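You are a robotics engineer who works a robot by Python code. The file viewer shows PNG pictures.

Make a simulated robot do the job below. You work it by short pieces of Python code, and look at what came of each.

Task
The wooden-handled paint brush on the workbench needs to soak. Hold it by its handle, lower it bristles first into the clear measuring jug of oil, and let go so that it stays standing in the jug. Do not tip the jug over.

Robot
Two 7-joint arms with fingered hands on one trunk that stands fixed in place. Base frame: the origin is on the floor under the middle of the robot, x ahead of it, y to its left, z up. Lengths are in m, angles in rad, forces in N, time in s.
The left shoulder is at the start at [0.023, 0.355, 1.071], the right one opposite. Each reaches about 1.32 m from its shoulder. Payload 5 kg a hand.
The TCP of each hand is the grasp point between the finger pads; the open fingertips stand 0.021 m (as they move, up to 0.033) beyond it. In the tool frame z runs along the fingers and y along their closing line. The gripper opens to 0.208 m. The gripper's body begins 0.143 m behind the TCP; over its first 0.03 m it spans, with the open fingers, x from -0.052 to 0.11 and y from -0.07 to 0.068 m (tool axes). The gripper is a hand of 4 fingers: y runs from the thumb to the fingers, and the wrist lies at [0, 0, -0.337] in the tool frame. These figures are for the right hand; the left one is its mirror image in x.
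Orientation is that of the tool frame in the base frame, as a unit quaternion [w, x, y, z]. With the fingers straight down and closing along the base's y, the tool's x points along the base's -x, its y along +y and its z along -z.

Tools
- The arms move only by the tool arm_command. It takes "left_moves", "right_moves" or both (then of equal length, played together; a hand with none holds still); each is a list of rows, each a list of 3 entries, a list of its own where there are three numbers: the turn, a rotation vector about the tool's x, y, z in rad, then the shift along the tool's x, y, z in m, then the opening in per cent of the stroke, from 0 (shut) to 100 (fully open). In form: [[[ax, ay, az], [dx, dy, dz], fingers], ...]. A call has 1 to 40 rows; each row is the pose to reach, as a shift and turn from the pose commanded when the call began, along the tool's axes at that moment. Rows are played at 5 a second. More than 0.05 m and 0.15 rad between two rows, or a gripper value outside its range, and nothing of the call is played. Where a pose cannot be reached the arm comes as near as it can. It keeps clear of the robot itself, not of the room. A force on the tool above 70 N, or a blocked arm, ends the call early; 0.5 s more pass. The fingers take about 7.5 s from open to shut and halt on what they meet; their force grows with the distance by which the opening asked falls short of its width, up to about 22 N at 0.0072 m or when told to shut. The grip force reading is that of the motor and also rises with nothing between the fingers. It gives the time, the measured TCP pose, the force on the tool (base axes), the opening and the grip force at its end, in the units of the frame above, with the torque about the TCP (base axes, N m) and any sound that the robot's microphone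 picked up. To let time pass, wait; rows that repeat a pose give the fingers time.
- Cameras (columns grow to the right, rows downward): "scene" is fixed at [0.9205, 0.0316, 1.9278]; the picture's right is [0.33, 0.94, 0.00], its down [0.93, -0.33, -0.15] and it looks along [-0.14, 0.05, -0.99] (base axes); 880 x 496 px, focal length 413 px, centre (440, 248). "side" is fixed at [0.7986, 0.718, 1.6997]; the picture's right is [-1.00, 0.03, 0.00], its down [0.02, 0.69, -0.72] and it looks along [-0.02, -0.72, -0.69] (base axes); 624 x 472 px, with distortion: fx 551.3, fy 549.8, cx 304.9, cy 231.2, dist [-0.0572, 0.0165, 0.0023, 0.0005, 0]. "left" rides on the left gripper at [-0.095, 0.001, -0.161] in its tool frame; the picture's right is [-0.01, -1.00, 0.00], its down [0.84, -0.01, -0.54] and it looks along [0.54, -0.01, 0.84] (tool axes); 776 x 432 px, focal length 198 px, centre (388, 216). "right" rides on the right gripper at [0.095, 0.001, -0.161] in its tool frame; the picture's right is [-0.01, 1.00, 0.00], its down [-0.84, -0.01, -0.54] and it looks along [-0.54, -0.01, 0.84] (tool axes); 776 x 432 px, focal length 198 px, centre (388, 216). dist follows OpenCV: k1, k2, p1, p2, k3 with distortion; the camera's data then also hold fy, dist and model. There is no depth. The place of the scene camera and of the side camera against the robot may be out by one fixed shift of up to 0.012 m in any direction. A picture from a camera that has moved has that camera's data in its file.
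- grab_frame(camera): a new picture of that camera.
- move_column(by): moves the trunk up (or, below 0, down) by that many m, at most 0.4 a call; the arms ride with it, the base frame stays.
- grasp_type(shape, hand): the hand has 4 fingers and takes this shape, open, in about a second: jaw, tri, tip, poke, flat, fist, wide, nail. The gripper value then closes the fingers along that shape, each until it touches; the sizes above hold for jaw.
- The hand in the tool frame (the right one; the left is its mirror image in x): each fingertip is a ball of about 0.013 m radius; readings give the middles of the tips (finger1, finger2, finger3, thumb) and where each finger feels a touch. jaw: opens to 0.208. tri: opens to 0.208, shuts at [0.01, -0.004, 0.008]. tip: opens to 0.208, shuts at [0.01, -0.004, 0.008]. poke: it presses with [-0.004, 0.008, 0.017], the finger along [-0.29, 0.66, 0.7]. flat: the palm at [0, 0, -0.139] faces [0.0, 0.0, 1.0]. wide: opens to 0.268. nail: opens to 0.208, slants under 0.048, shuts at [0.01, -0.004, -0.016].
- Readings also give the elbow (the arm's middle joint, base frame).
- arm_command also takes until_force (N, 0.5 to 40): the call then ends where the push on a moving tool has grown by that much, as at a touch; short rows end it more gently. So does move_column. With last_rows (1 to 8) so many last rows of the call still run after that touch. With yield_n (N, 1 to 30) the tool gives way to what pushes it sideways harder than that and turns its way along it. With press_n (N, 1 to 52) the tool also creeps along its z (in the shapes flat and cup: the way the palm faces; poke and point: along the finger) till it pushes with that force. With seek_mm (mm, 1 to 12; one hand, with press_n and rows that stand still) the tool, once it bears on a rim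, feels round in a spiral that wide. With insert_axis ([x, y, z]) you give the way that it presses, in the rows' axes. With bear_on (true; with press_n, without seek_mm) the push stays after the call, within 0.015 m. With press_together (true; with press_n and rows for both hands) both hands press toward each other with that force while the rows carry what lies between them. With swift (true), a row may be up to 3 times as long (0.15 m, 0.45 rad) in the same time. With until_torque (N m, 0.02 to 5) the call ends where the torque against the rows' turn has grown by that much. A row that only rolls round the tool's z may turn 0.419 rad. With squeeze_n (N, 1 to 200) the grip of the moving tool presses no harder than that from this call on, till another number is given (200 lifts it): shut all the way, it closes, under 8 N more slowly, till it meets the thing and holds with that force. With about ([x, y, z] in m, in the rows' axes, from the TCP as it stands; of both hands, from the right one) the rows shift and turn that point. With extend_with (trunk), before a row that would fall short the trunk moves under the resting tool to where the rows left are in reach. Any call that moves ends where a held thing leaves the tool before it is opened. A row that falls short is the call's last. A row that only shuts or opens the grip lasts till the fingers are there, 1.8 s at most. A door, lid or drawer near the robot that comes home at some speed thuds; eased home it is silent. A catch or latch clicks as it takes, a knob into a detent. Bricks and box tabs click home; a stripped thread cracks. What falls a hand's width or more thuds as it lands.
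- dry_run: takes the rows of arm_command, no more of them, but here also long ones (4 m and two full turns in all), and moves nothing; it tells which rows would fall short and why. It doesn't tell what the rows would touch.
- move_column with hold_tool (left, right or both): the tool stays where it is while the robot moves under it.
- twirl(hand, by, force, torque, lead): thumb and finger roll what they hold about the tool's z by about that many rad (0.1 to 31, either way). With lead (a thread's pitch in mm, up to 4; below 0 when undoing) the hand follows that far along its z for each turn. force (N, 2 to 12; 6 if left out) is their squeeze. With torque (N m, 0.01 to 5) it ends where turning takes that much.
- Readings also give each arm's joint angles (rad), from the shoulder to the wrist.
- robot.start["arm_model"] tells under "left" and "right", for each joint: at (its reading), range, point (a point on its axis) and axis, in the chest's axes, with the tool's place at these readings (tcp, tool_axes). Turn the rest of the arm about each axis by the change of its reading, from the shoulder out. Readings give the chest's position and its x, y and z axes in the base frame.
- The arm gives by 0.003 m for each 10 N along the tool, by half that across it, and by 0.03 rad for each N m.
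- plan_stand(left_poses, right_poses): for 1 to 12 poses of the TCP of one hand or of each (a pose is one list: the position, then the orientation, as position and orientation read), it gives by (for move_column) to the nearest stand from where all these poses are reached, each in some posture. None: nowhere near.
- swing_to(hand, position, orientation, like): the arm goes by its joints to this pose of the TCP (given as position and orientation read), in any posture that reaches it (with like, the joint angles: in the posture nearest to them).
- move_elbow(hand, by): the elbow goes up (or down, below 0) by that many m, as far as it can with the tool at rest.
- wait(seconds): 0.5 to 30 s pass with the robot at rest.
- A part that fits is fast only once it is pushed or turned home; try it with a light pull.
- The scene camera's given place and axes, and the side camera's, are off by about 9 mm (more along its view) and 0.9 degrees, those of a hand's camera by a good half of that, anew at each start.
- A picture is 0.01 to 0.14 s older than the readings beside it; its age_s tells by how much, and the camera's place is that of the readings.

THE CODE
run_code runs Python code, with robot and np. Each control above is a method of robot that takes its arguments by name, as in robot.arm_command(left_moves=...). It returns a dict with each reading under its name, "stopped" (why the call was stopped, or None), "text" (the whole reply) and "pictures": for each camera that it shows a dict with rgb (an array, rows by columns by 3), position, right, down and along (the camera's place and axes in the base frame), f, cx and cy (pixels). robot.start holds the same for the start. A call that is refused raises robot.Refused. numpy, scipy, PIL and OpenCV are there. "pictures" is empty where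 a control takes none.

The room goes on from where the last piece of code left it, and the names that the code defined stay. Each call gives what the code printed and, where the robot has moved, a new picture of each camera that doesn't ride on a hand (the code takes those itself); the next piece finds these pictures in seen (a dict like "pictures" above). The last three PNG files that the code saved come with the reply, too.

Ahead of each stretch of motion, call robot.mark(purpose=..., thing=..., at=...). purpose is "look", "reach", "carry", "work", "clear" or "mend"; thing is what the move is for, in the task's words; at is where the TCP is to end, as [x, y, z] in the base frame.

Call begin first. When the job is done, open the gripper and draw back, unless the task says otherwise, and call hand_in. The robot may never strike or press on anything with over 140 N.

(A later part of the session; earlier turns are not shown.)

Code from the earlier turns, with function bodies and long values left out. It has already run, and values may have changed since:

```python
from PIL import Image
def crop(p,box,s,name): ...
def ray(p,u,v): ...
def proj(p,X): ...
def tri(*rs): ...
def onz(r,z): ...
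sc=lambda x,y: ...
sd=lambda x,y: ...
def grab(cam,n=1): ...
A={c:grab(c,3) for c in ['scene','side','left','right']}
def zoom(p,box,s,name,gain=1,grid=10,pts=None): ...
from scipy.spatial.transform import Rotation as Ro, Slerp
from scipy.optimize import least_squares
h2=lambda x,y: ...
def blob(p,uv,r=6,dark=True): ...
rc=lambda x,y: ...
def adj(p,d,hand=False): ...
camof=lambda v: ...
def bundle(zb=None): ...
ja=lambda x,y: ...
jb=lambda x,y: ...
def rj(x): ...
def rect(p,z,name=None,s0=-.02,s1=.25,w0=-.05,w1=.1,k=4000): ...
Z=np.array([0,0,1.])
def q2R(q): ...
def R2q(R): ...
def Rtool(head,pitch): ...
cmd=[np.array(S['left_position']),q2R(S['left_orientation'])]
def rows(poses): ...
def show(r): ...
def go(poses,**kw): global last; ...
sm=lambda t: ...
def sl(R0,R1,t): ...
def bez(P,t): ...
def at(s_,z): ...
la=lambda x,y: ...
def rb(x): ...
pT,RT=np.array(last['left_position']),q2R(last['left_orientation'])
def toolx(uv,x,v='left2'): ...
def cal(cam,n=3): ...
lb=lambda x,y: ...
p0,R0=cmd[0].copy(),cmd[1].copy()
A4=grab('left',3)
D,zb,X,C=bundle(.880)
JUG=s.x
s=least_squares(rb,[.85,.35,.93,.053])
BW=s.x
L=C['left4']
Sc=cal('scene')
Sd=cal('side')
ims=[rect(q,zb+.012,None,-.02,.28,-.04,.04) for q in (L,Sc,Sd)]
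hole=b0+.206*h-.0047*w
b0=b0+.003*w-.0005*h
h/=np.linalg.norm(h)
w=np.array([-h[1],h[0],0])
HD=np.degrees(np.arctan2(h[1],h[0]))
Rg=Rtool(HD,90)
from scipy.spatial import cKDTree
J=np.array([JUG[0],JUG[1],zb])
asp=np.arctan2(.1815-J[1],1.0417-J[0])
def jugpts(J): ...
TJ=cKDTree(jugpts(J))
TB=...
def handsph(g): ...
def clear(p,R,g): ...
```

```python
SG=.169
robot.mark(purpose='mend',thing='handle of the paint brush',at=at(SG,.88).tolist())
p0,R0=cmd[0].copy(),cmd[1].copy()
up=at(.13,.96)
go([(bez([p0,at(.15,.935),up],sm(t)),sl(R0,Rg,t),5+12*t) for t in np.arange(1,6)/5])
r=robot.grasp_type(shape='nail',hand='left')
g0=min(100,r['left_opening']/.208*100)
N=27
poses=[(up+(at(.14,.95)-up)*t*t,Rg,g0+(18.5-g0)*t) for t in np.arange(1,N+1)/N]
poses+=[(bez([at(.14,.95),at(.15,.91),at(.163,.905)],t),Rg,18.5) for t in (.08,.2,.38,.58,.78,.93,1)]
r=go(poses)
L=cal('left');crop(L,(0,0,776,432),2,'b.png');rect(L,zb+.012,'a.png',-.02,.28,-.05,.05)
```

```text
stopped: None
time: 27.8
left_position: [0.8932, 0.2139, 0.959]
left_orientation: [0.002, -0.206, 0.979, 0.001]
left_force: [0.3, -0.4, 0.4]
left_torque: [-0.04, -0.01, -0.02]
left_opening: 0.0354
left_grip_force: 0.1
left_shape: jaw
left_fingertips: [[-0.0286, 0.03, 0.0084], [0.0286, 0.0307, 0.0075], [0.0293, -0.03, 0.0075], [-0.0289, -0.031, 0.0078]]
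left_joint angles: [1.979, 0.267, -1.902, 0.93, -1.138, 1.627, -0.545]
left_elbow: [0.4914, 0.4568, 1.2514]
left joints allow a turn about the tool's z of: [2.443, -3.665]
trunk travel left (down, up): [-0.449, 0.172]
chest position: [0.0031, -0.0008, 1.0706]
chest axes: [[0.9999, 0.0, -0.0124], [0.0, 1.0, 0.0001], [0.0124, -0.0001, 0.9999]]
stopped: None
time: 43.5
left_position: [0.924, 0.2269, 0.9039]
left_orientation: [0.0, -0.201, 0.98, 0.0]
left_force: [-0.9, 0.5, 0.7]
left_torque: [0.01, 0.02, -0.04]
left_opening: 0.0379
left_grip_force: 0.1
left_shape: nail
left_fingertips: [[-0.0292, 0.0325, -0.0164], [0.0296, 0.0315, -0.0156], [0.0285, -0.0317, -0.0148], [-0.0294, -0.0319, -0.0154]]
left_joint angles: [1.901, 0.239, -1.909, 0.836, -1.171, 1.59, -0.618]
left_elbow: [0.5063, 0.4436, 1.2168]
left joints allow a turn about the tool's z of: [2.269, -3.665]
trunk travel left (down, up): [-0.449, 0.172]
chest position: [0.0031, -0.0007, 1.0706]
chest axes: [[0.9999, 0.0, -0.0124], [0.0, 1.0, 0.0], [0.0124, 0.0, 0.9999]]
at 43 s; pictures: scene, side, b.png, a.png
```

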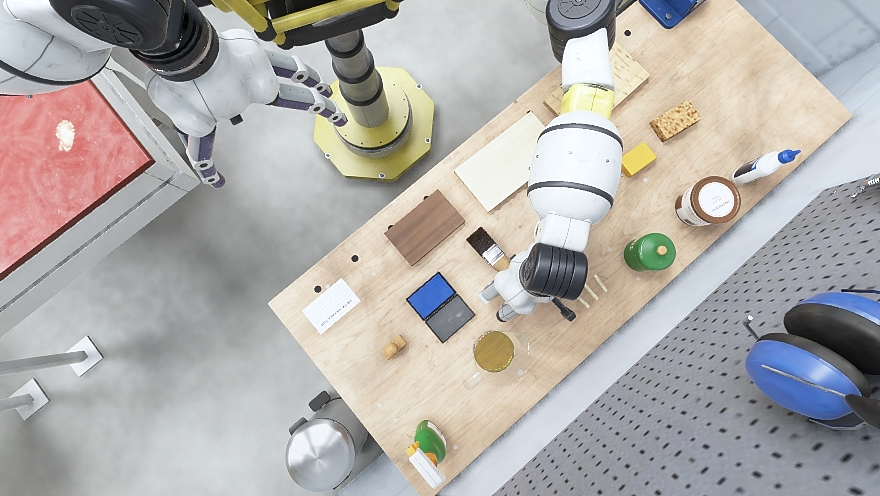

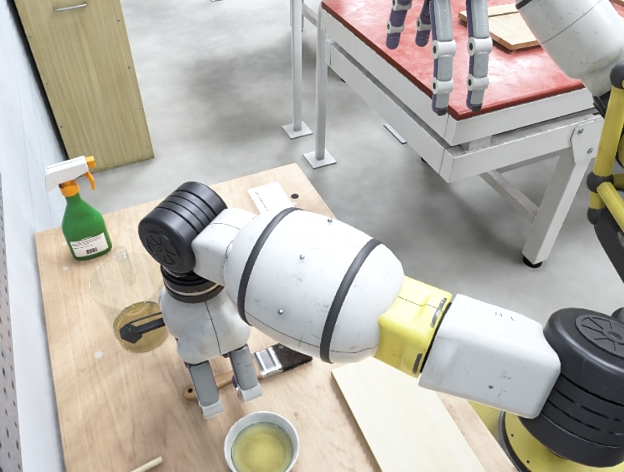

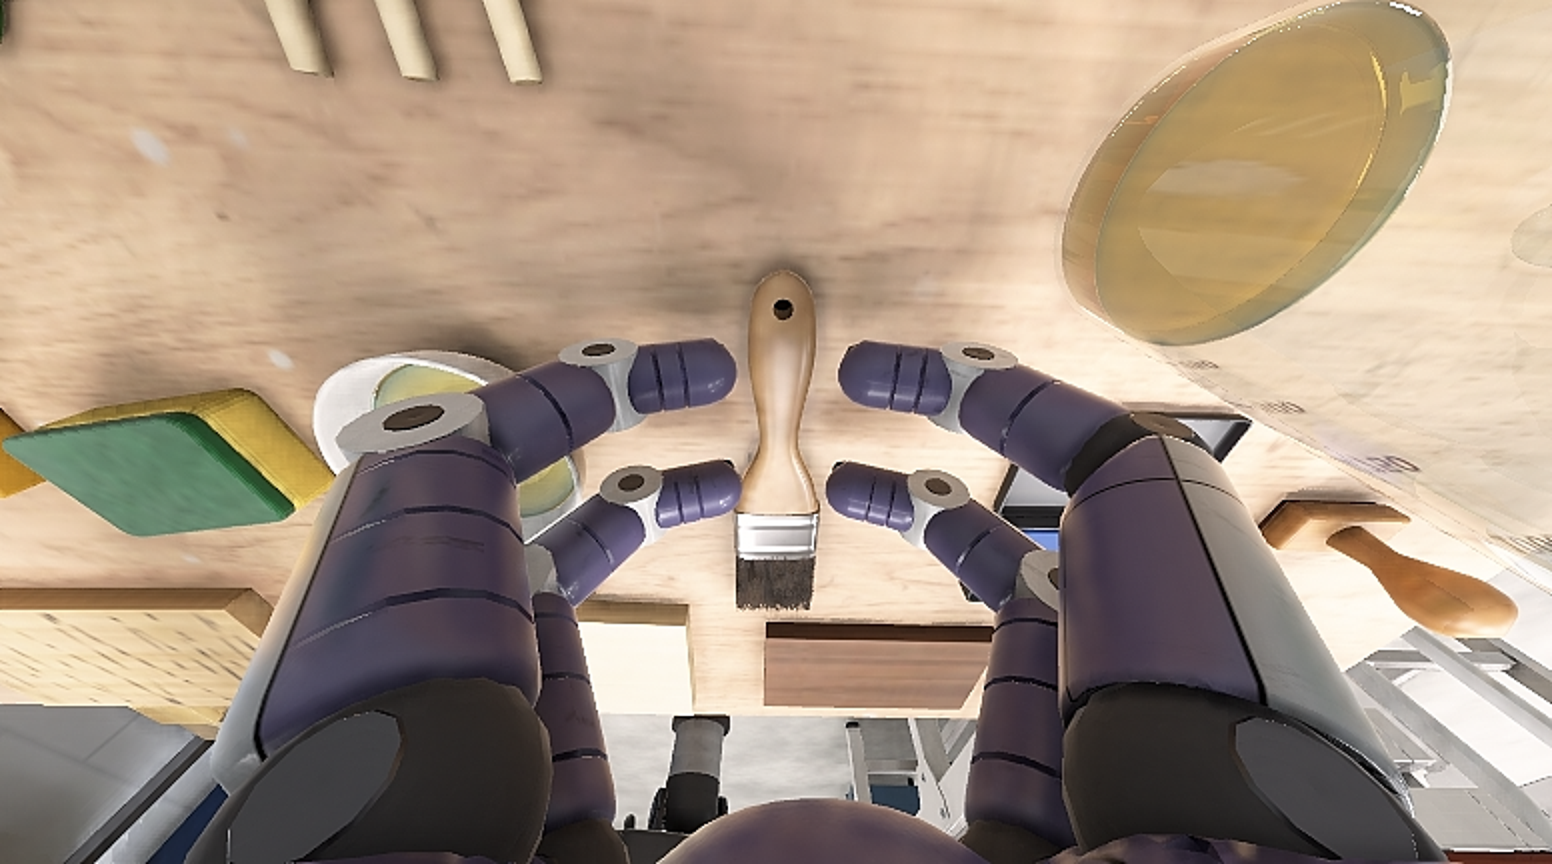

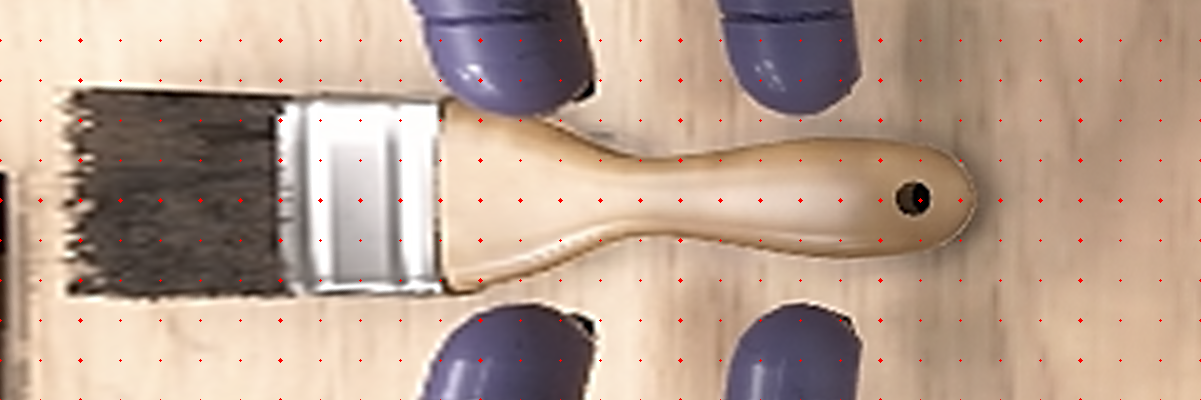

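```python
b0=b0+.001*h
print((np.array(last['left_position'])-b0)@w,(np.array(last['left_position'])-b0)@h)
poses=[(at(s_,z)+.0013*w,Rg,18.5) for s_,z in[(.165,.901),(.168,.897),(.169,.892),(.169,.888),(.169,.885),(.169,.8825),(.169,.8805),(.169,.879),(.169,.8775),(.169,.876),(.169,.8745),(.169,.873)]]
r=go(poses,until_force=3)
L=cal('left');zoom(L,(230,110,560,330),4,'a.png')
```

```text
6.744817824370928e-05 0.16046167633394015
stopped: stopped in row 11 (left hand): the force on the tool changed by as much as was asked; the commanded pose now lies on the row's line, as far along as the tool got
time: 46.2
left_position: [0.9307, 0.2307, 0.8777]
left_orientation: [0.001, -0.201, 0.98, 0.0]
left_force: [0.4, 0.0, 0.2]
left_torque: [-0.03, 0.02, 0.04]
left_opening: 0.0385
left_grip_force: 0.1
left_shape: nail
left_fingertips: [[-0.0292, 0.0325, -0.0164], [0.0296, 0.0315, -0.0156], [0.0285, -0.0317, -0.0148], [-0.0294, -0.0319, -0.0154]]
left_touch: [-, -, [0.0306, -0.0243, -0.0024], -]
left_joint angles: [1.871, 0.243, -1.913, 0.831, -1.185, 1.566, -0.627]
left_elbow: [0.5082, 0.448, 1.2029]
left joints allow a turn about the tool's z of: [2.269, -3.665]
trunk travel left (down, up): [-0.449, 0.172]
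chest position: [0.003, -0.0007, 1.0706]
chest axes: [[0.9999, 0.0, -0.0123], [0.0, 1.0, 0.0], [0.0123, 0.0, 0.9999]]
stopped in row 11 (left hand): the force on the tool changed by as much as was asked; the commanded pose now lies on the row's line, as far along as the tool got
at 46 s; pictures: scene, side, a.png
```

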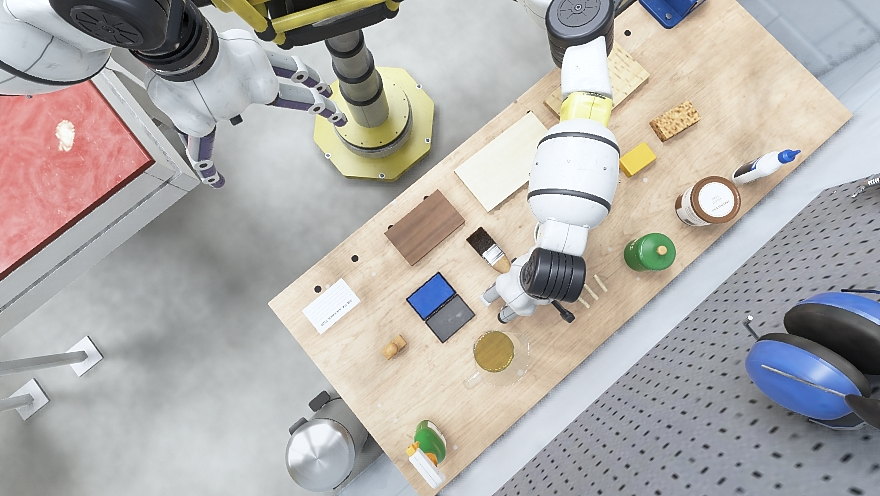

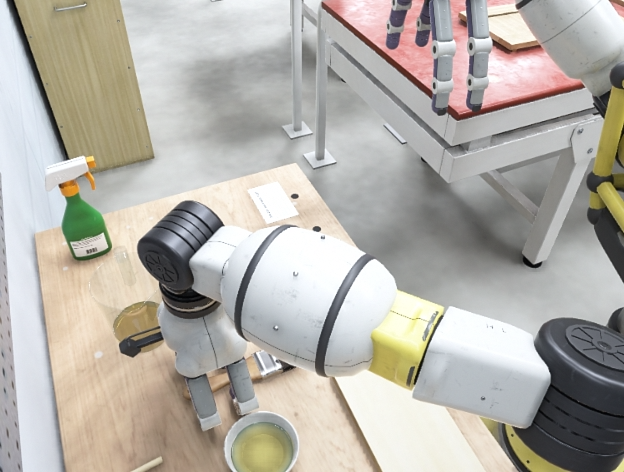

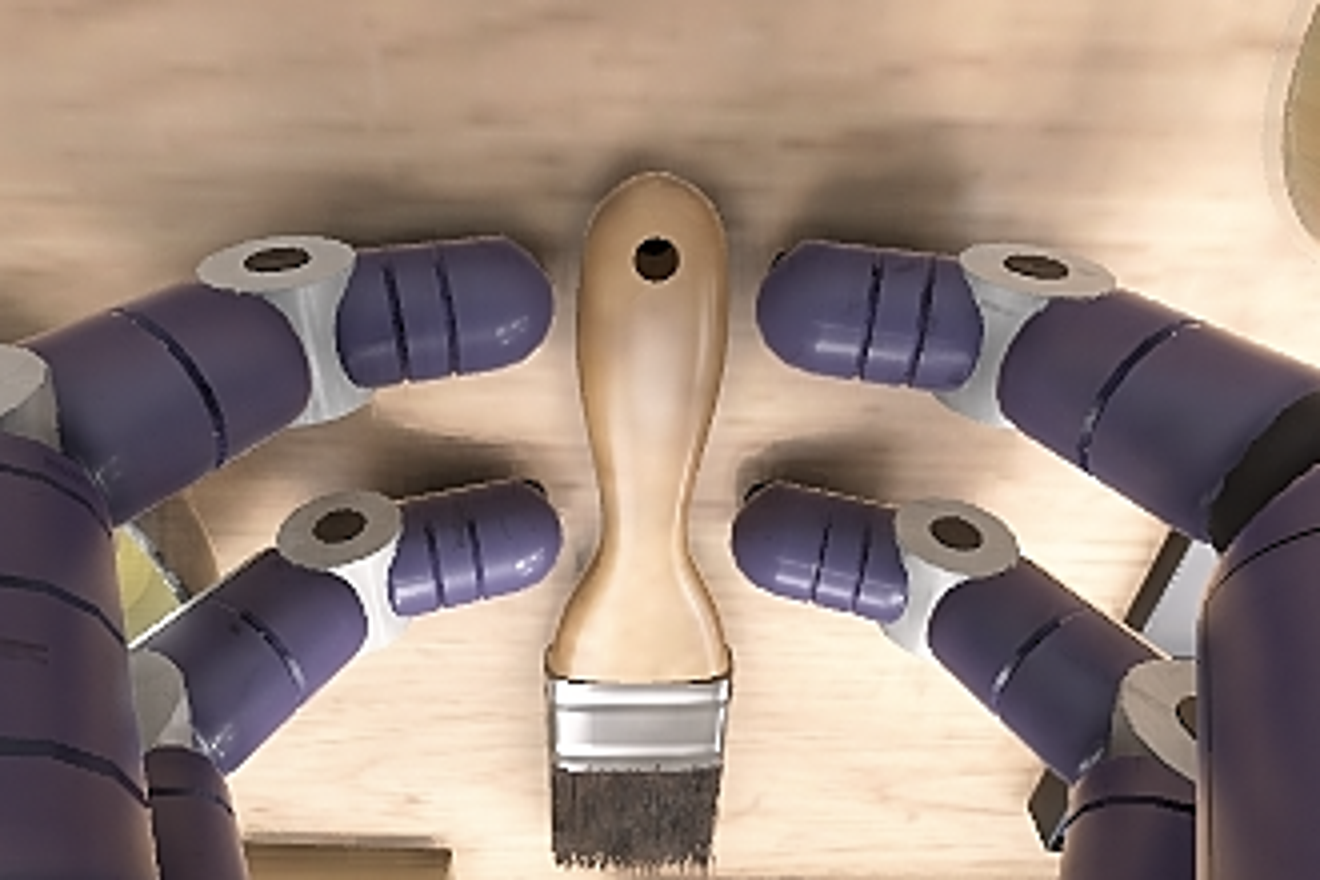

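```python
robot.mark(purpose='reach',thing='handle of the paint brush',at=cmd[0].tolist())
p0,R0=cmd[0].copy(),cmd[1].copy()
r=go([(p0,R0,18.5)]*2+[(p0,R0,0)]*3,squeeze_n=10,press_n=3)
L5=cal('left');zoom(L5,(230,110,560,330),4,'a.png')
```

```text
stopped: None
time: 48.4
left_position: [0.9295, 0.2303, 0.8764]
left_orientation: [0.002, -0.201, 0.98, -0.001]
left_force: [0.4, -0.3, 2.2]
left_mean force: [0.06, -0.35, 2.44]
left_torque: [0.0, -0.06, -0.02]
left_opening: 0.0225
left_grip_force: 9.9
left_shape: nail
left_fingertips: [[-0.0286, 0.0242, -0.0156], [0.029, 0.0203, -0.0173], [0.0286, -0.0211, -0.0161], [-0.0289, -0.0261, -0.0161]]
left_touch: [[-0.0282, 0.0128, -0.0154], [0.0298, 0.0097, -0.0152], [0.0293, -0.0117, -0.0125], [-0.0291, -0.0173, -0.0118]]
left_joint angles: [1.871, 0.244, -1.913, 0.838, -1.187, 1.562, -0.623]
left_elbow: [0.5085, 0.4442, 1.2046]
left joints allow a turn about the tool's z of: [2.269, -3.665]
trunk travel left (down, up): [-0.449, 0.172]
chest position: [0.0031, -0.0008, 1.0706]
chest axes: [[0.9999, -0.0001, -0.0124], [0.0001, 1.0, 0.0001], [0.0124, -0.0001, 0.9999]]
at 48 s; pictures: scene, side, a.png
```

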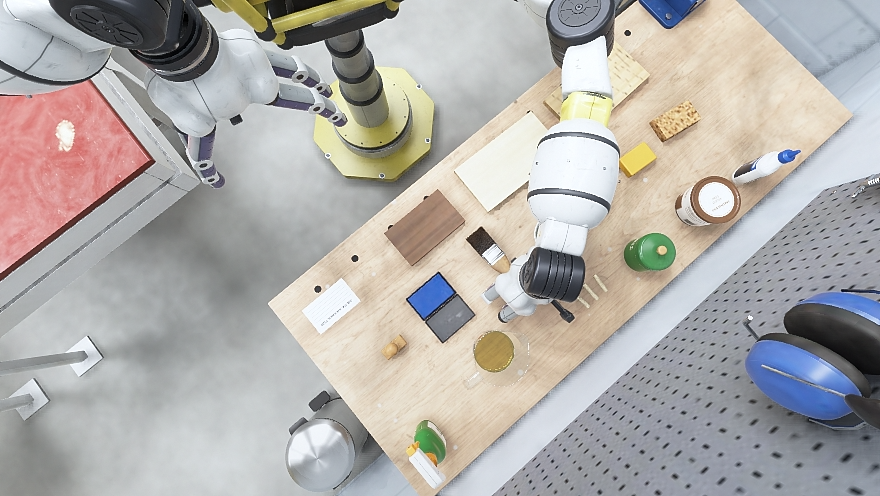

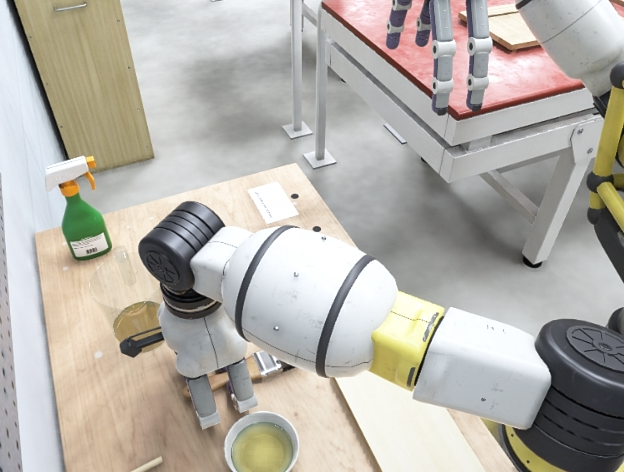

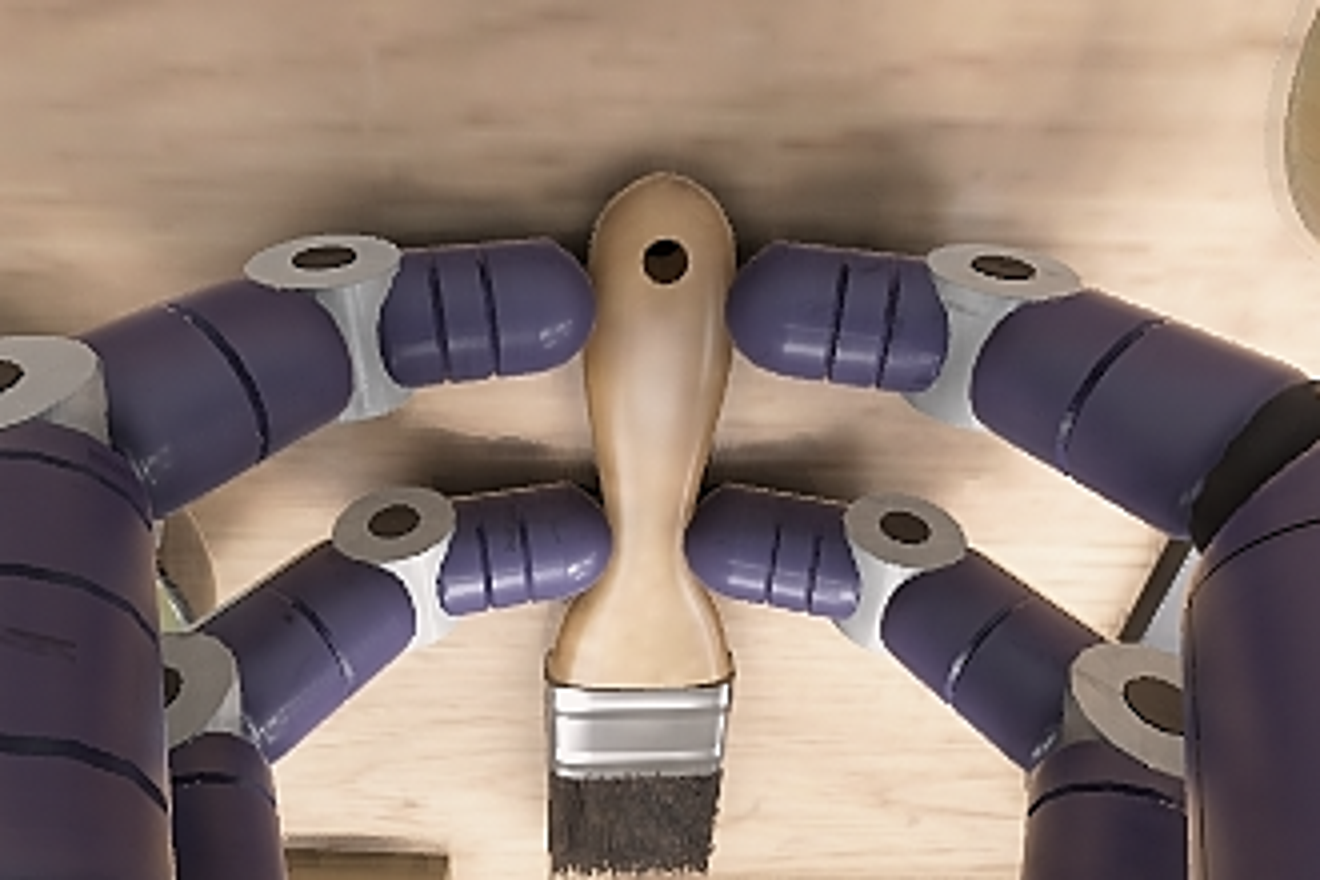

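```python
robot.mark(purpose='carry',thing='paint brush',at=[1.11,.13,1.06])
p0,R0=cmd[0].copy(),cmd[1].copy()
pG=np.array(last['left_position']);RG=q2R(last['left_orientation'])
r=go([(p0+dz*Z-ds*h,R0,0) for dz,ds in [(.003,0),(.008,0),(.015,.001),(.023,.003),(.031,.006),(.038,.010)]])
L6=cal('left');zoom(L6,(230,110,560,340),4,'a.png')
```

```text
stopped: None
time: 50.1
left_position: [0.9218, 0.2265, 0.913]
left_orientation: [-0.001, -0.202, 0.979, -0.001]
left_force: [-1.4, 0.7, 0.0]
left_torque: [-0.15, 0.03, -0.03]
left_opening: 0.0219
left_grip_force: 10.6
left_shape: nail
left_fingertips: [[-0.0286, 0.0242, -0.0156], [0.029, 0.0203, -0.0173], [0.0286, -0.0211, -0.0161], [-0.0289, -0.0261, -0.0161]]
left_touch: [[-0.0274, 0.0142, -0.0156], [0.0301, 0.0095, -0.0153], [0.0295, -0.0112, -0.0143], [-0.0292, -0.0161, -0.0129]]
left_joint angles: [1.906, 0.246, -1.895, 0.843, -1.175, 1.604, -0.614]
left_elbow: [0.5043, 0.4445, 1.2206]
left joints allow a turn about the tool's z of: [2.269, -3.665]
trunk travel left (down, up): [-0.449, 0.172]
chest position: [0.0031, -0.0007, 1.0706]
chest axes: [[0.9999, 0.0, -0.0123], [0.0, 1.0, 0.0], [0.0123, 0.0, 0.9999]]
at 50 s; pictures: scene, side, a.png
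```

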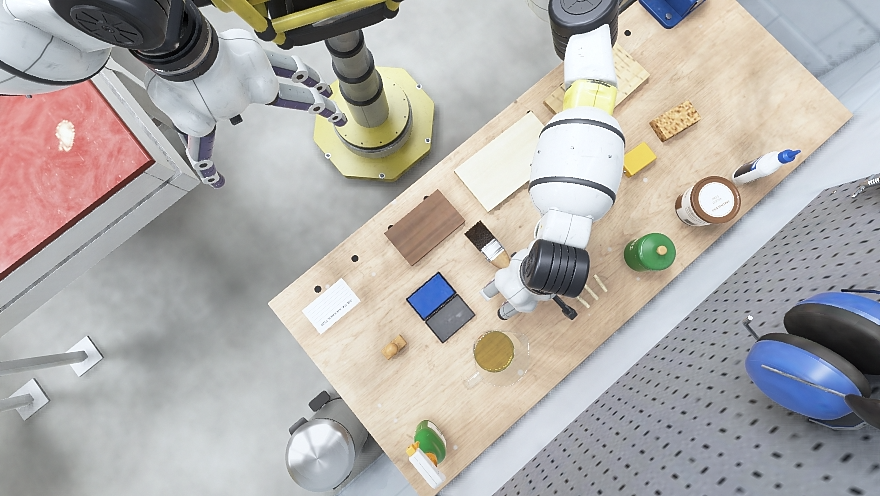

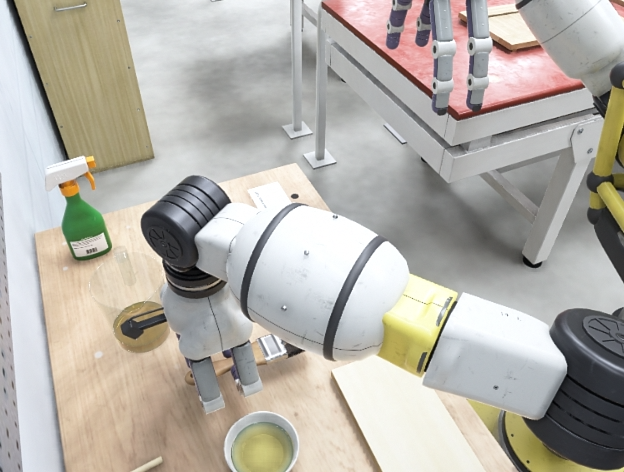

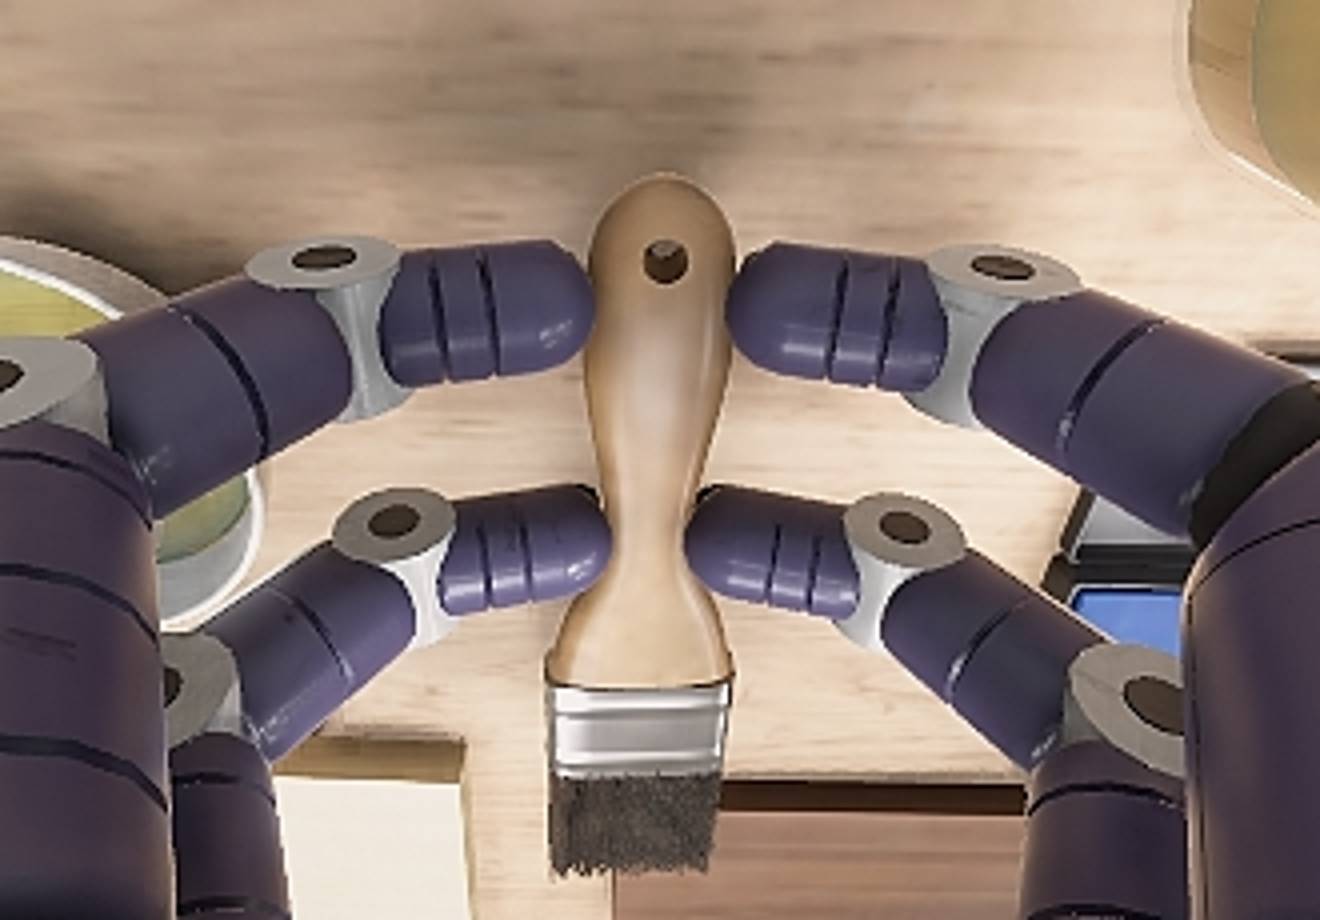

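```python
tipW=b0.copy();tipW[2]=zb+.008
BT=RG.T@(tipW-pG);print(BT)
BT[1]=.002
def brushpts():
    P=[]
    for s_ in np.linspace(0,.22,45):
        hw=np.interp(s_,[0,.095,.135,.15,.19,.21,.22],[.026,.024,.0095,.0105,.015,.012,.003])
        for y in np.linspace(-hw,hw,5):
            for z in(-.008,.008):P.append([BT[0]-s_,BT[1]-.02*s_+y,BT[2]+z])
    return np.array(P)
BP=brushpts()
def place(hd,th,u,dz):
    R=Rtool(hd,th);f=Rtool(hd,0)[:,2]
    return J+u*f+dz*Z-R@BT,R
for th in(8,12,16,20,24):
    for u in(-.02,-.01,0,.01):
        for dz in np.arange(.004,.05,.001):
            p,R=place(HD,th,u,dz)
            if clear(p,R,.016)[0]>.002 and clear(p,R,.042)[0]>.002:break
        W=p+BP@R.T
        print(th,u,round(dz,3),'brush gap low/high',TJ.query(W[:200])[0].min().round(3),TJ.query(W[200:])[0].min().round(3),p)
```

```text
[ 0.1668 -0.0013 -0.0126]
8 -0.02 0.024 brush gap low/high 0.013 0.03 [1.0822 0.1198 1.0678]
8 -0.01 0.024 brush gap low/high 0.019 0.031 [1.0914 0.1238 1.0678]
8 0 0.024 brush gap low/high 0.023 0.026 [1.1006 0.1277 1.0678]
8 0.01 0.024 brush gap low/high 0.017 0.018 [1.1097 0.1317 1.0678]
12 -0.02 0.024 brush gap low/high 0.013 0.032 [1.0926 0.1243 1.065 ]
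12 -0.01 0.024 brush gap low/high 0.019 0.027 [1.1018 0.1283 1.065 ]
12 0 0.025 brush gap low/high 0.02 0.021 [1.111  0.1322 1.066 ]
12 0.01 0.024 brush gap low/high 0.012 0.012 [1.1201 0.1362 1.065 ]
16 -0.02 0.026 brush gap low/high 0.013 0.029 [1.1028 0.1287 1.0633]
16 -0.01 0.026 brush gap low/high 0.02 0.023 [1.1119 0.1326 1.0633]
16 0 0.026 brush gap low/high 0.015 0.015 [1.1211 0.1366 1.0633]
16 0.01 0.027 brush gap low/high 0.007 0.006 [1.1303 0.1405 1.0643]
20 -0.02 0.028 brush gap low/high 0.013 0.025 [1.1127 0.133  1.0609]
20 -0.01 0.028 brush gap low/high 0.018 0.016 [1.1219 0.1369 1.0609]
20 0 0.03 brush gap low/high 0.01 0.007 [1.1311 0.1409 1.0629]
20 0.01 0.03 brush gap low/high 0.002 0.001 [1.1402 0.1448 1.0629]
24 -0.02 0.031 brush gap low/high 0.014 0.017 [1.1223 0.1371 1.0587]
24 -0.01 0.033 brush gap low/high 0.013 0.008 [1.1315 0.141  1.0607]
24 0 0.034 brush gap low/high 0.005 0.001 [1.1407 0.145  1.0617]
24 0.01 0.033 brush gap low/high 0.001 0.001 [1.1499 0.1489 1.0607]
at 50 s; pictures: none, as the robot has not moved
```

```python
TH,U=14,-.005
pH,RH=place(HD,TH,U,.175)
p0,R0=cmd[0].copy(),cmd[1].copy()
N=26
carry=[]
for t in np.arange(1,N+1)/N:
    a=sm(t)
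    carry.append((bez([p0,p0-.05*h+.19*Z,pH+[-.07,.03,.11],pH],a),sl(R0,RH,sm(min(1,a/.92))*.6+.4*min(1,a/.92)),0))
pp,Rp=p0,R0
for p,R,g in carry:
    W=p+BP@R.T
    print(p,clear(p,R,.02),TJ.query(W)[0].min().round(3),(W[:,2].min()-zb).round(3),np.linalg.norm(p-pp).round(3),round(Ro.from_matrix(Rp.T@R).magnitude(),3),p-.337*R[:,2]);pp,Rp=p,R
print(robot.dry_run(left_moves=rows(carry+[(*place(HD,TH,U,.022),0)]))['text'])
```

```text
[0.9197 0.2261 0.9169] [0.0188 0.0304] 0.1 0.04 0.003 0.003 [0.9175 0.2261 1.2539]
[0.9182 0.2253 0.924 ] [0.0195 0.0356] 0.1 0.046 0.007 0.008 [0.9135 0.2243 1.261 ]
[0.9161 0.2241 0.9355] [0.0206 0.0448] 0.099 0.055 0.012 0.014 [0.9069 0.2211 1.2724]
[0.914  0.2223 0.951 ] [0.0243 0.0582] 0.099 0.067 0.016 0.023 [0.8979 0.2163 1.2876]
[0.9127 0.22   0.97  ] [0.035  0.0751] 0.093 0.08 0.019 0.033 [0.8865 0.2097 1.3059]
[0.9126 0.2171 0.9922] [0.0452 0.0949] 0.086 0.095 0.022 0.044 [0.8728 0.201  1.3265]
[0.9143 0.2137 1.0169] [0.0514 0.1169] 0.082 0.11 0.025 0.056 [0.8573 0.1901 1.3482]
[0.9182 0.2097 1.0435] [0.0671 0.1406] 0.084 0.126 0.027 0.069 [0.8403 0.1771 1.3698]
[0.9245 0.2052 1.0712] [0.0882 0.1656] 0.095 0.14 0.029 0.081 [0.8225 0.1622 1.3896]
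[0.9333 0.2002 1.0993] [0.1068 0.1905] 0.112 0.154 0.03 0.092 [0.8049 0.1458 1.4061]
[0.9444 0.1948 1.1268] [0.1222 0.2144] 0.129 0.167 0.03 0.1 [0.7885 0.1285 1.4182]
[0.9576 0.1891 1.1529] [0.1316 0.2372] 0.132 0.178 0.03 0.106 [0.7744 0.111  1.4248]
[0.9724 0.1832 1.1768] [0.1422 0.2586] 0.13 0.187 0.029 0.107 [0.7636 0.094  1.4258]
[0.9884 0.1772 1.1977] [0.1531 0.2779] 0.12 0.195 0.027 0.106 [0.7566 0.078  1.4212]
[1.005  0.1712 1.215 ] [0.1635 0.2947] 0.103 0.202 0.025 0.101 [0.7537 0.0636 1.412 ]
[1.0216 0.1654 1.2283] [0.1726 0.3089] 0.084 0.206 0.022 0.092 [0.7547 0.0509 1.3993]
[1.0377 0.1598 1.2374] [0.1798 0.3202] 0.07 0.209 0.019 0.082 [0.7589 0.0401 1.3842]
[1.0528 0.1545 1.2424] [0.1826 0.3267] 0.064 0.209 0.017 0.069 [0.7654 0.0311 1.3679]
[1.0665 0.1496 1.2436] [0.1828 0.3276] 0.061 0.207 0.015 0.055 [0.7732 0.0236 1.3517]
[1.0785 0.1453 1.2416] [0.1806 0.3266] 0.057 0.202 0.013 0.042 [0.7813 0.0176 1.3362]
[1.0887 0.1415 1.2372] [0.1752 0.3242] 0.054 0.197 0.012 0.03 [0.7891 0.0127 1.3221]
[1.097  0.1383 1.2313] [0.1691 0.3217] 0.051 0.19 0.011 0.01 [0.7966 0.0092 1.3128]
[1.1034 0.1358 1.2251] [0.1628 0.3189] 0.049 0.184 0.009 0.0 [0.803  0.0067 1.3066]
[1.1079 0.134  1.2195] [0.1571 0.3162] 0.047 0.178 0.007 0.0 [0.8075 0.0048 1.301 ]
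[1.1106 0.1328 1.2156] [0.1532 0.3141] 0.045 0.174 0.005 0.0 [0.8102 0.0037 1.2972]
[1.1115 0.1324 1.2142] [0.1518 0.3134] 0.044 0.173 0.002 0.0 [0.8111 0.0033 1.2957]
every row is in reach
left fingertips at the last pose, as now bent (base frame): [[1.097, 0.152, 1.091], [1.084, 0.142, 1.035], [1.101, 0.105, 1.035], [1.117, 0.106, 1.091]]
at 50 s; pictures: scene, side
```

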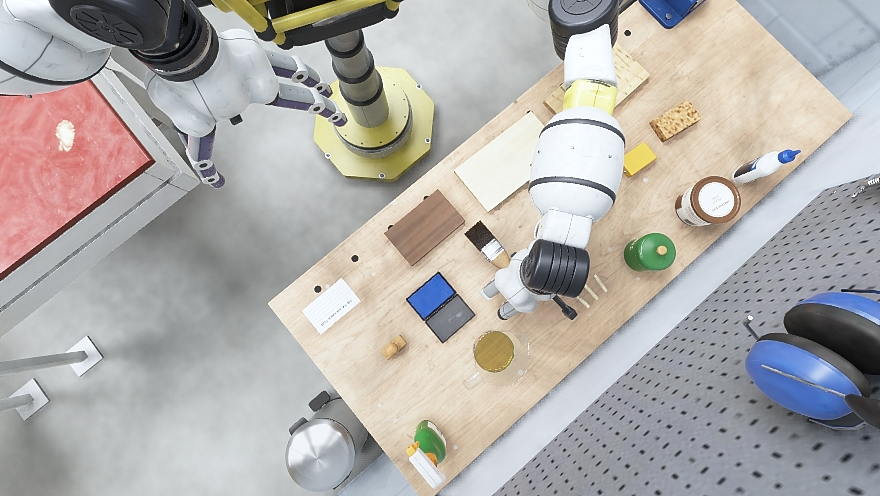

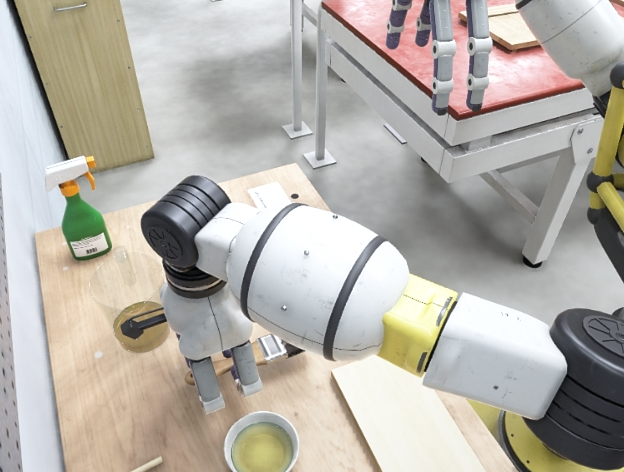

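```python
robot.mark(purpose='carry',thing='paint brush into the measuring jug',at=place(HD,TH,U,.023)[0].tolist())
r=go(carry)
def circ(c,R,z,n=48): return np.array([[c[0]+R*np.cos(a),c[1]+R*np.sin(a),z] for a in np.linspace(0,2*np.pi,n,endpoint=False)])
def look():
    global L,Sd,Rr,Sc,pT,RT
    L=cal('left');Sd=cal('side');Rr=cal('right');Sc=cal('scene')
    pT,RT=np.array(last['left_position']),q2R(last['left_orientation'])
    tp=pT+np.array([BT+[0,y,z] for y in(-.025,.025) for z in(-.007,.007)])@RT.T
    pts=np.vstack([circ(JUG,JUG[3],JUG[2]),circ(JUG,JUG[5],JUG[4],24),tp])
    zoom(L,(240,140,540,400),4,'a.png',pts=proj(L,pts))
    zoom(Sd,(20,100,240,370),4,'b.png',pts=proj(Sd,pts))
    zoom(Rr,(385,260,505,400),8,'c.png',pts=proj(Rr,pts))
look()
```

```text
stopped: None
time: 55.6
left_position: [1.1137, 0.1328, 1.2115]
left_orientation: [0.599, -0.161, 0.774, 0.127]
left_force: [0.6, 0.3, -0.9]
left_torque: [0.01, 0.01, 0.01]
left_opening: 0.0217
left_grip_force: 10.0
left_shape: nail
left_fingertips: [[-0.0286, 0.0242, -0.0156], [0.0296, 0.0207, -0.0161], [0.0286, -0.0211, -0.0161], [-0.0289, -0.0261, -0.0161]]
left_touch: [[-0.0273, 0.0142, -0.015], [0.0296, 0.0112, -0.0146], [0.0294, -0.0113, -0.0132], [-0.0292, -0.0162, -0.0139]]
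left_joint angles: [2.143, -0.014, -2.162, 1.0, -2.128, 1.185, 0.023]
left_elbow: [0.4658, 0.3178, 1.3215]
left joints allow a turn about the tool's z of: [3.142, -3.316]
trunk travel left (down, up): [-0.449, 0.172]
chest position: [0.0032, -0.0006, 1.0705]
chest axes: [[0.9999, 0.0001, -0.0125], [-0.0001, 1.0, -0.0001], [0.0125, 0.0001, 0.9999]]
at 56 s; pictures: scene, side, a.png, b.png, c.png
```

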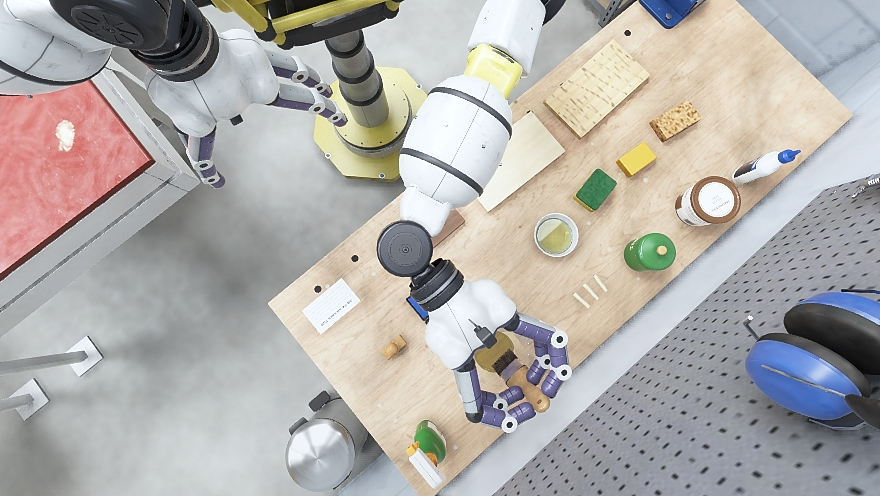

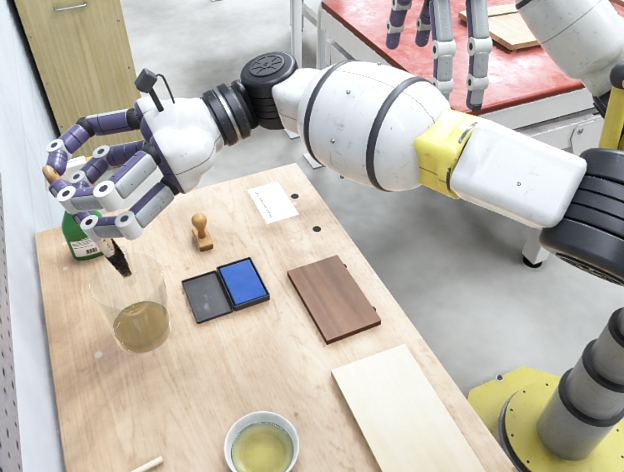

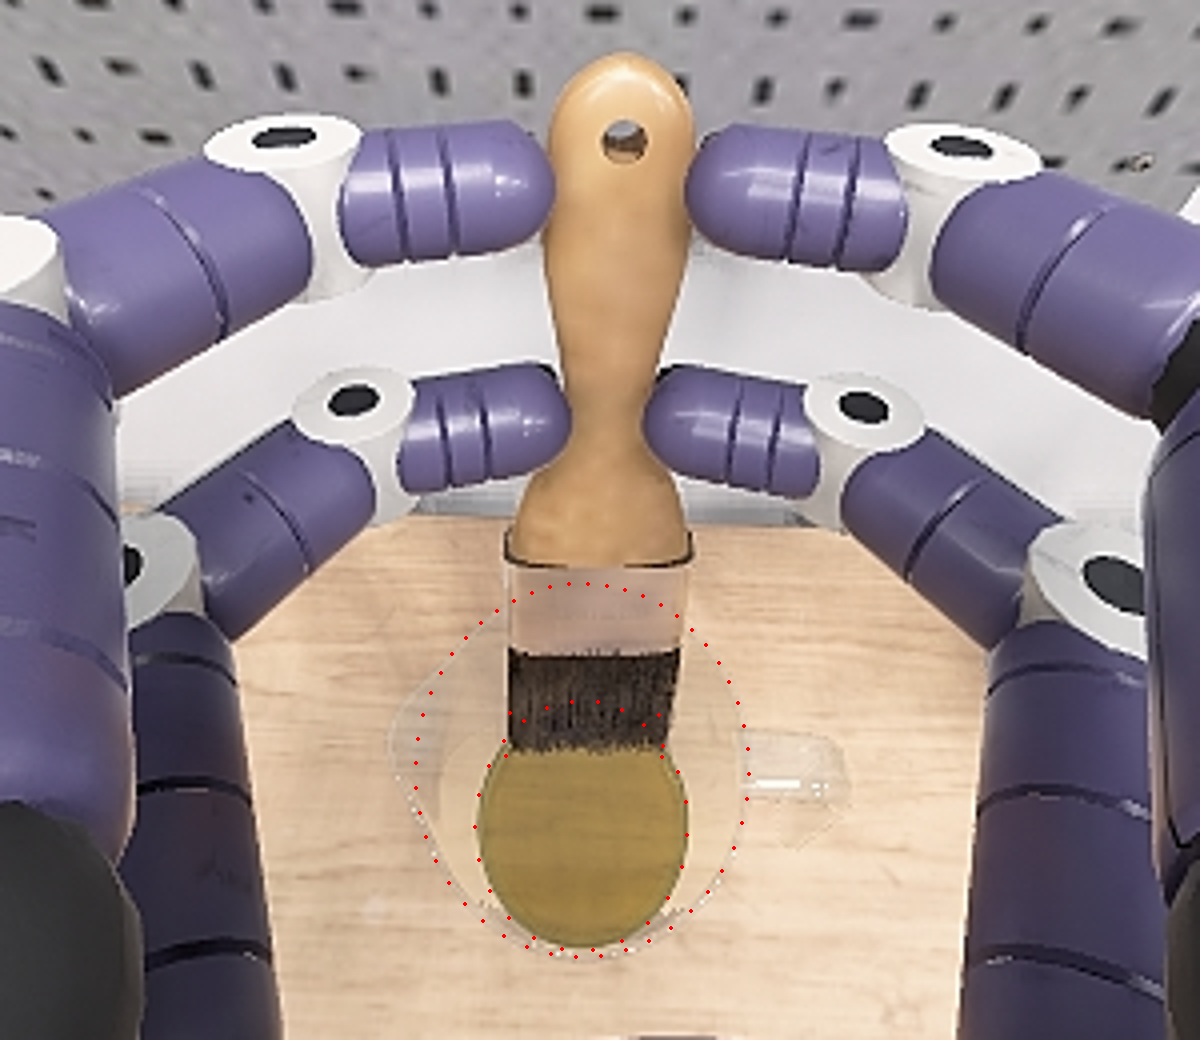

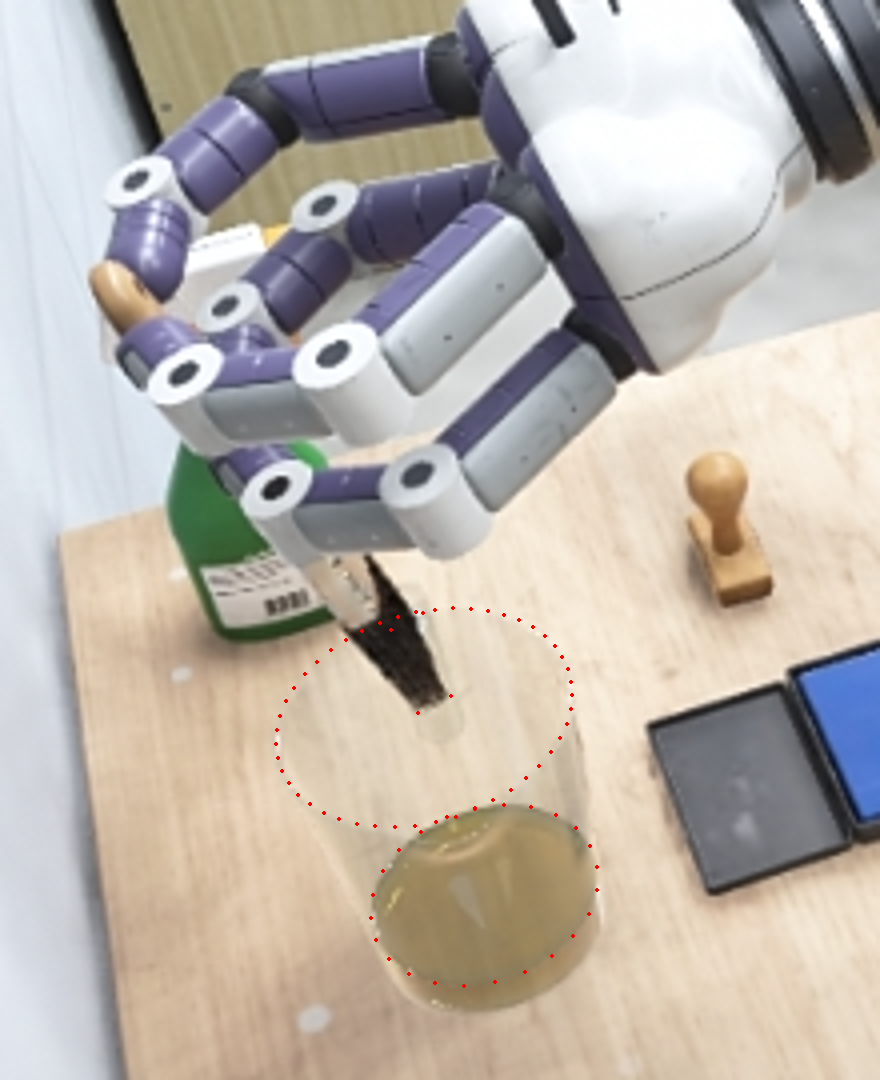

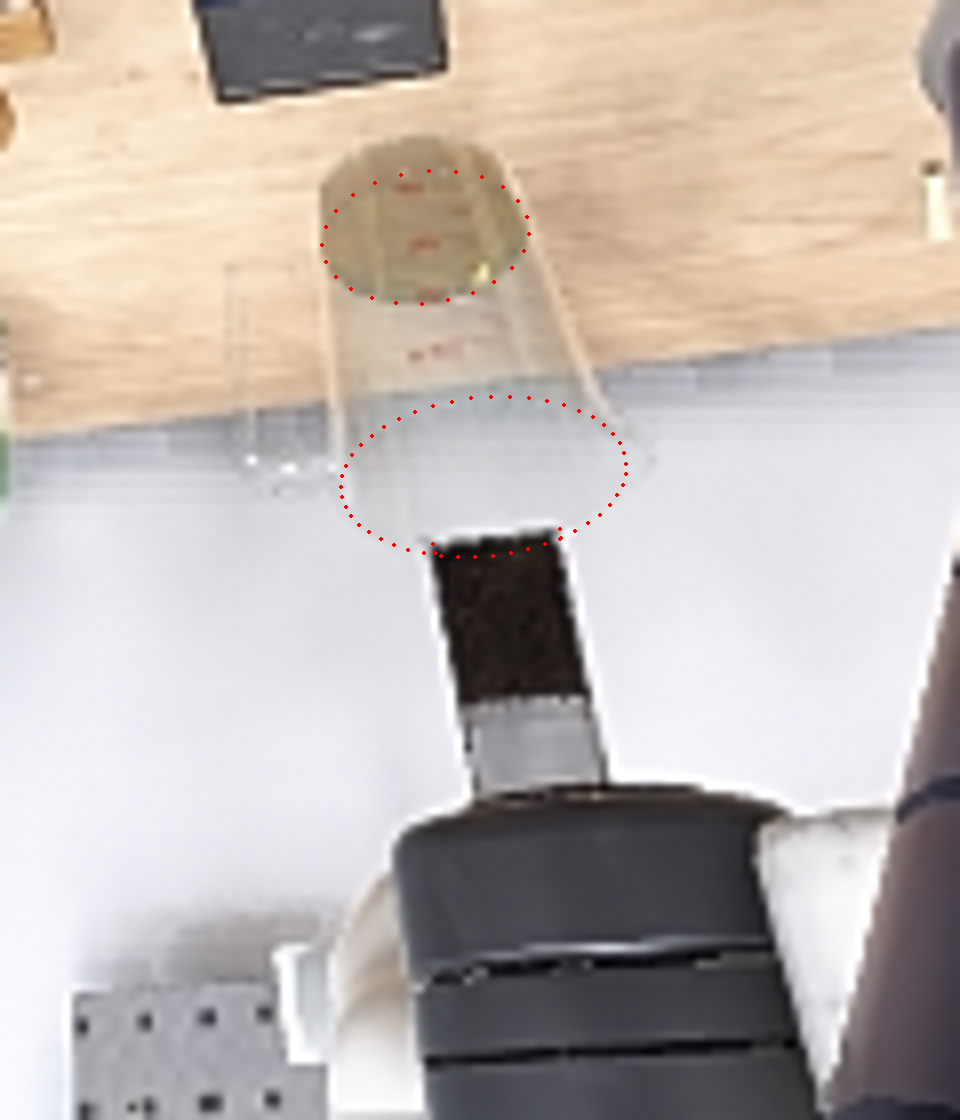

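```python
dzs=list(np.linspace(.175,.030,31)[1:])+[.027,.025]
r=go([(*place(HD,TH,U,dz),0) for dz in dzs],until_force=2.5)
look();print(clear(pT,RT,.016),pT+RT@BT-J)
```

```text
stopped: None
time: 62.5
left_position: [1.1143, 0.1342, 1.0612]
left_orientation: [0.6, -0.16, 0.774, 0.126]
left_force: [-0.3, 0.9, -0.2]
left_torque: [0.02, -0.02, -0.01]
left_opening: 0.0216
left_grip_force: 10.2
left_shape: nail
left_fingertips: [[-0.0286, 0.0242, -0.0156], [0.0296, 0.0207, -0.0161], [0.0286, -0.0211, -0.0161], [-0.0294, -0.0253, -0.016]]
left_touch: [[-0.0276, 0.0137, -0.0154], [0.0297, 0.0095, -0.0133], [0.0294, -0.0111, -0.0142], [-0.0294, -0.0159, -0.0146]]
left_joint angles: [2.03, -0.003, -2.239, 1.122, -2.26, 1.199, 0.253]
left_elbow: [0.4922, 0.3256, 1.2727]
left joints allow a turn about the tool's z of: [3.316, -3.142]
trunk travel left (down, up): [-0.449, 0.172]
chest position: [0.0026, 0.0003, 1.0726]
chest axes: [[0.9999, 0.0, -0.0124], [0.0, 1.0, -0.0001], [0.0124, 0.0001, 0.9999]]
[0.0015 0.2003] [-0.0029 -0.0004  0.0224]
at 63 s; pictures: scene, side, a.png, b.png, c.png
```

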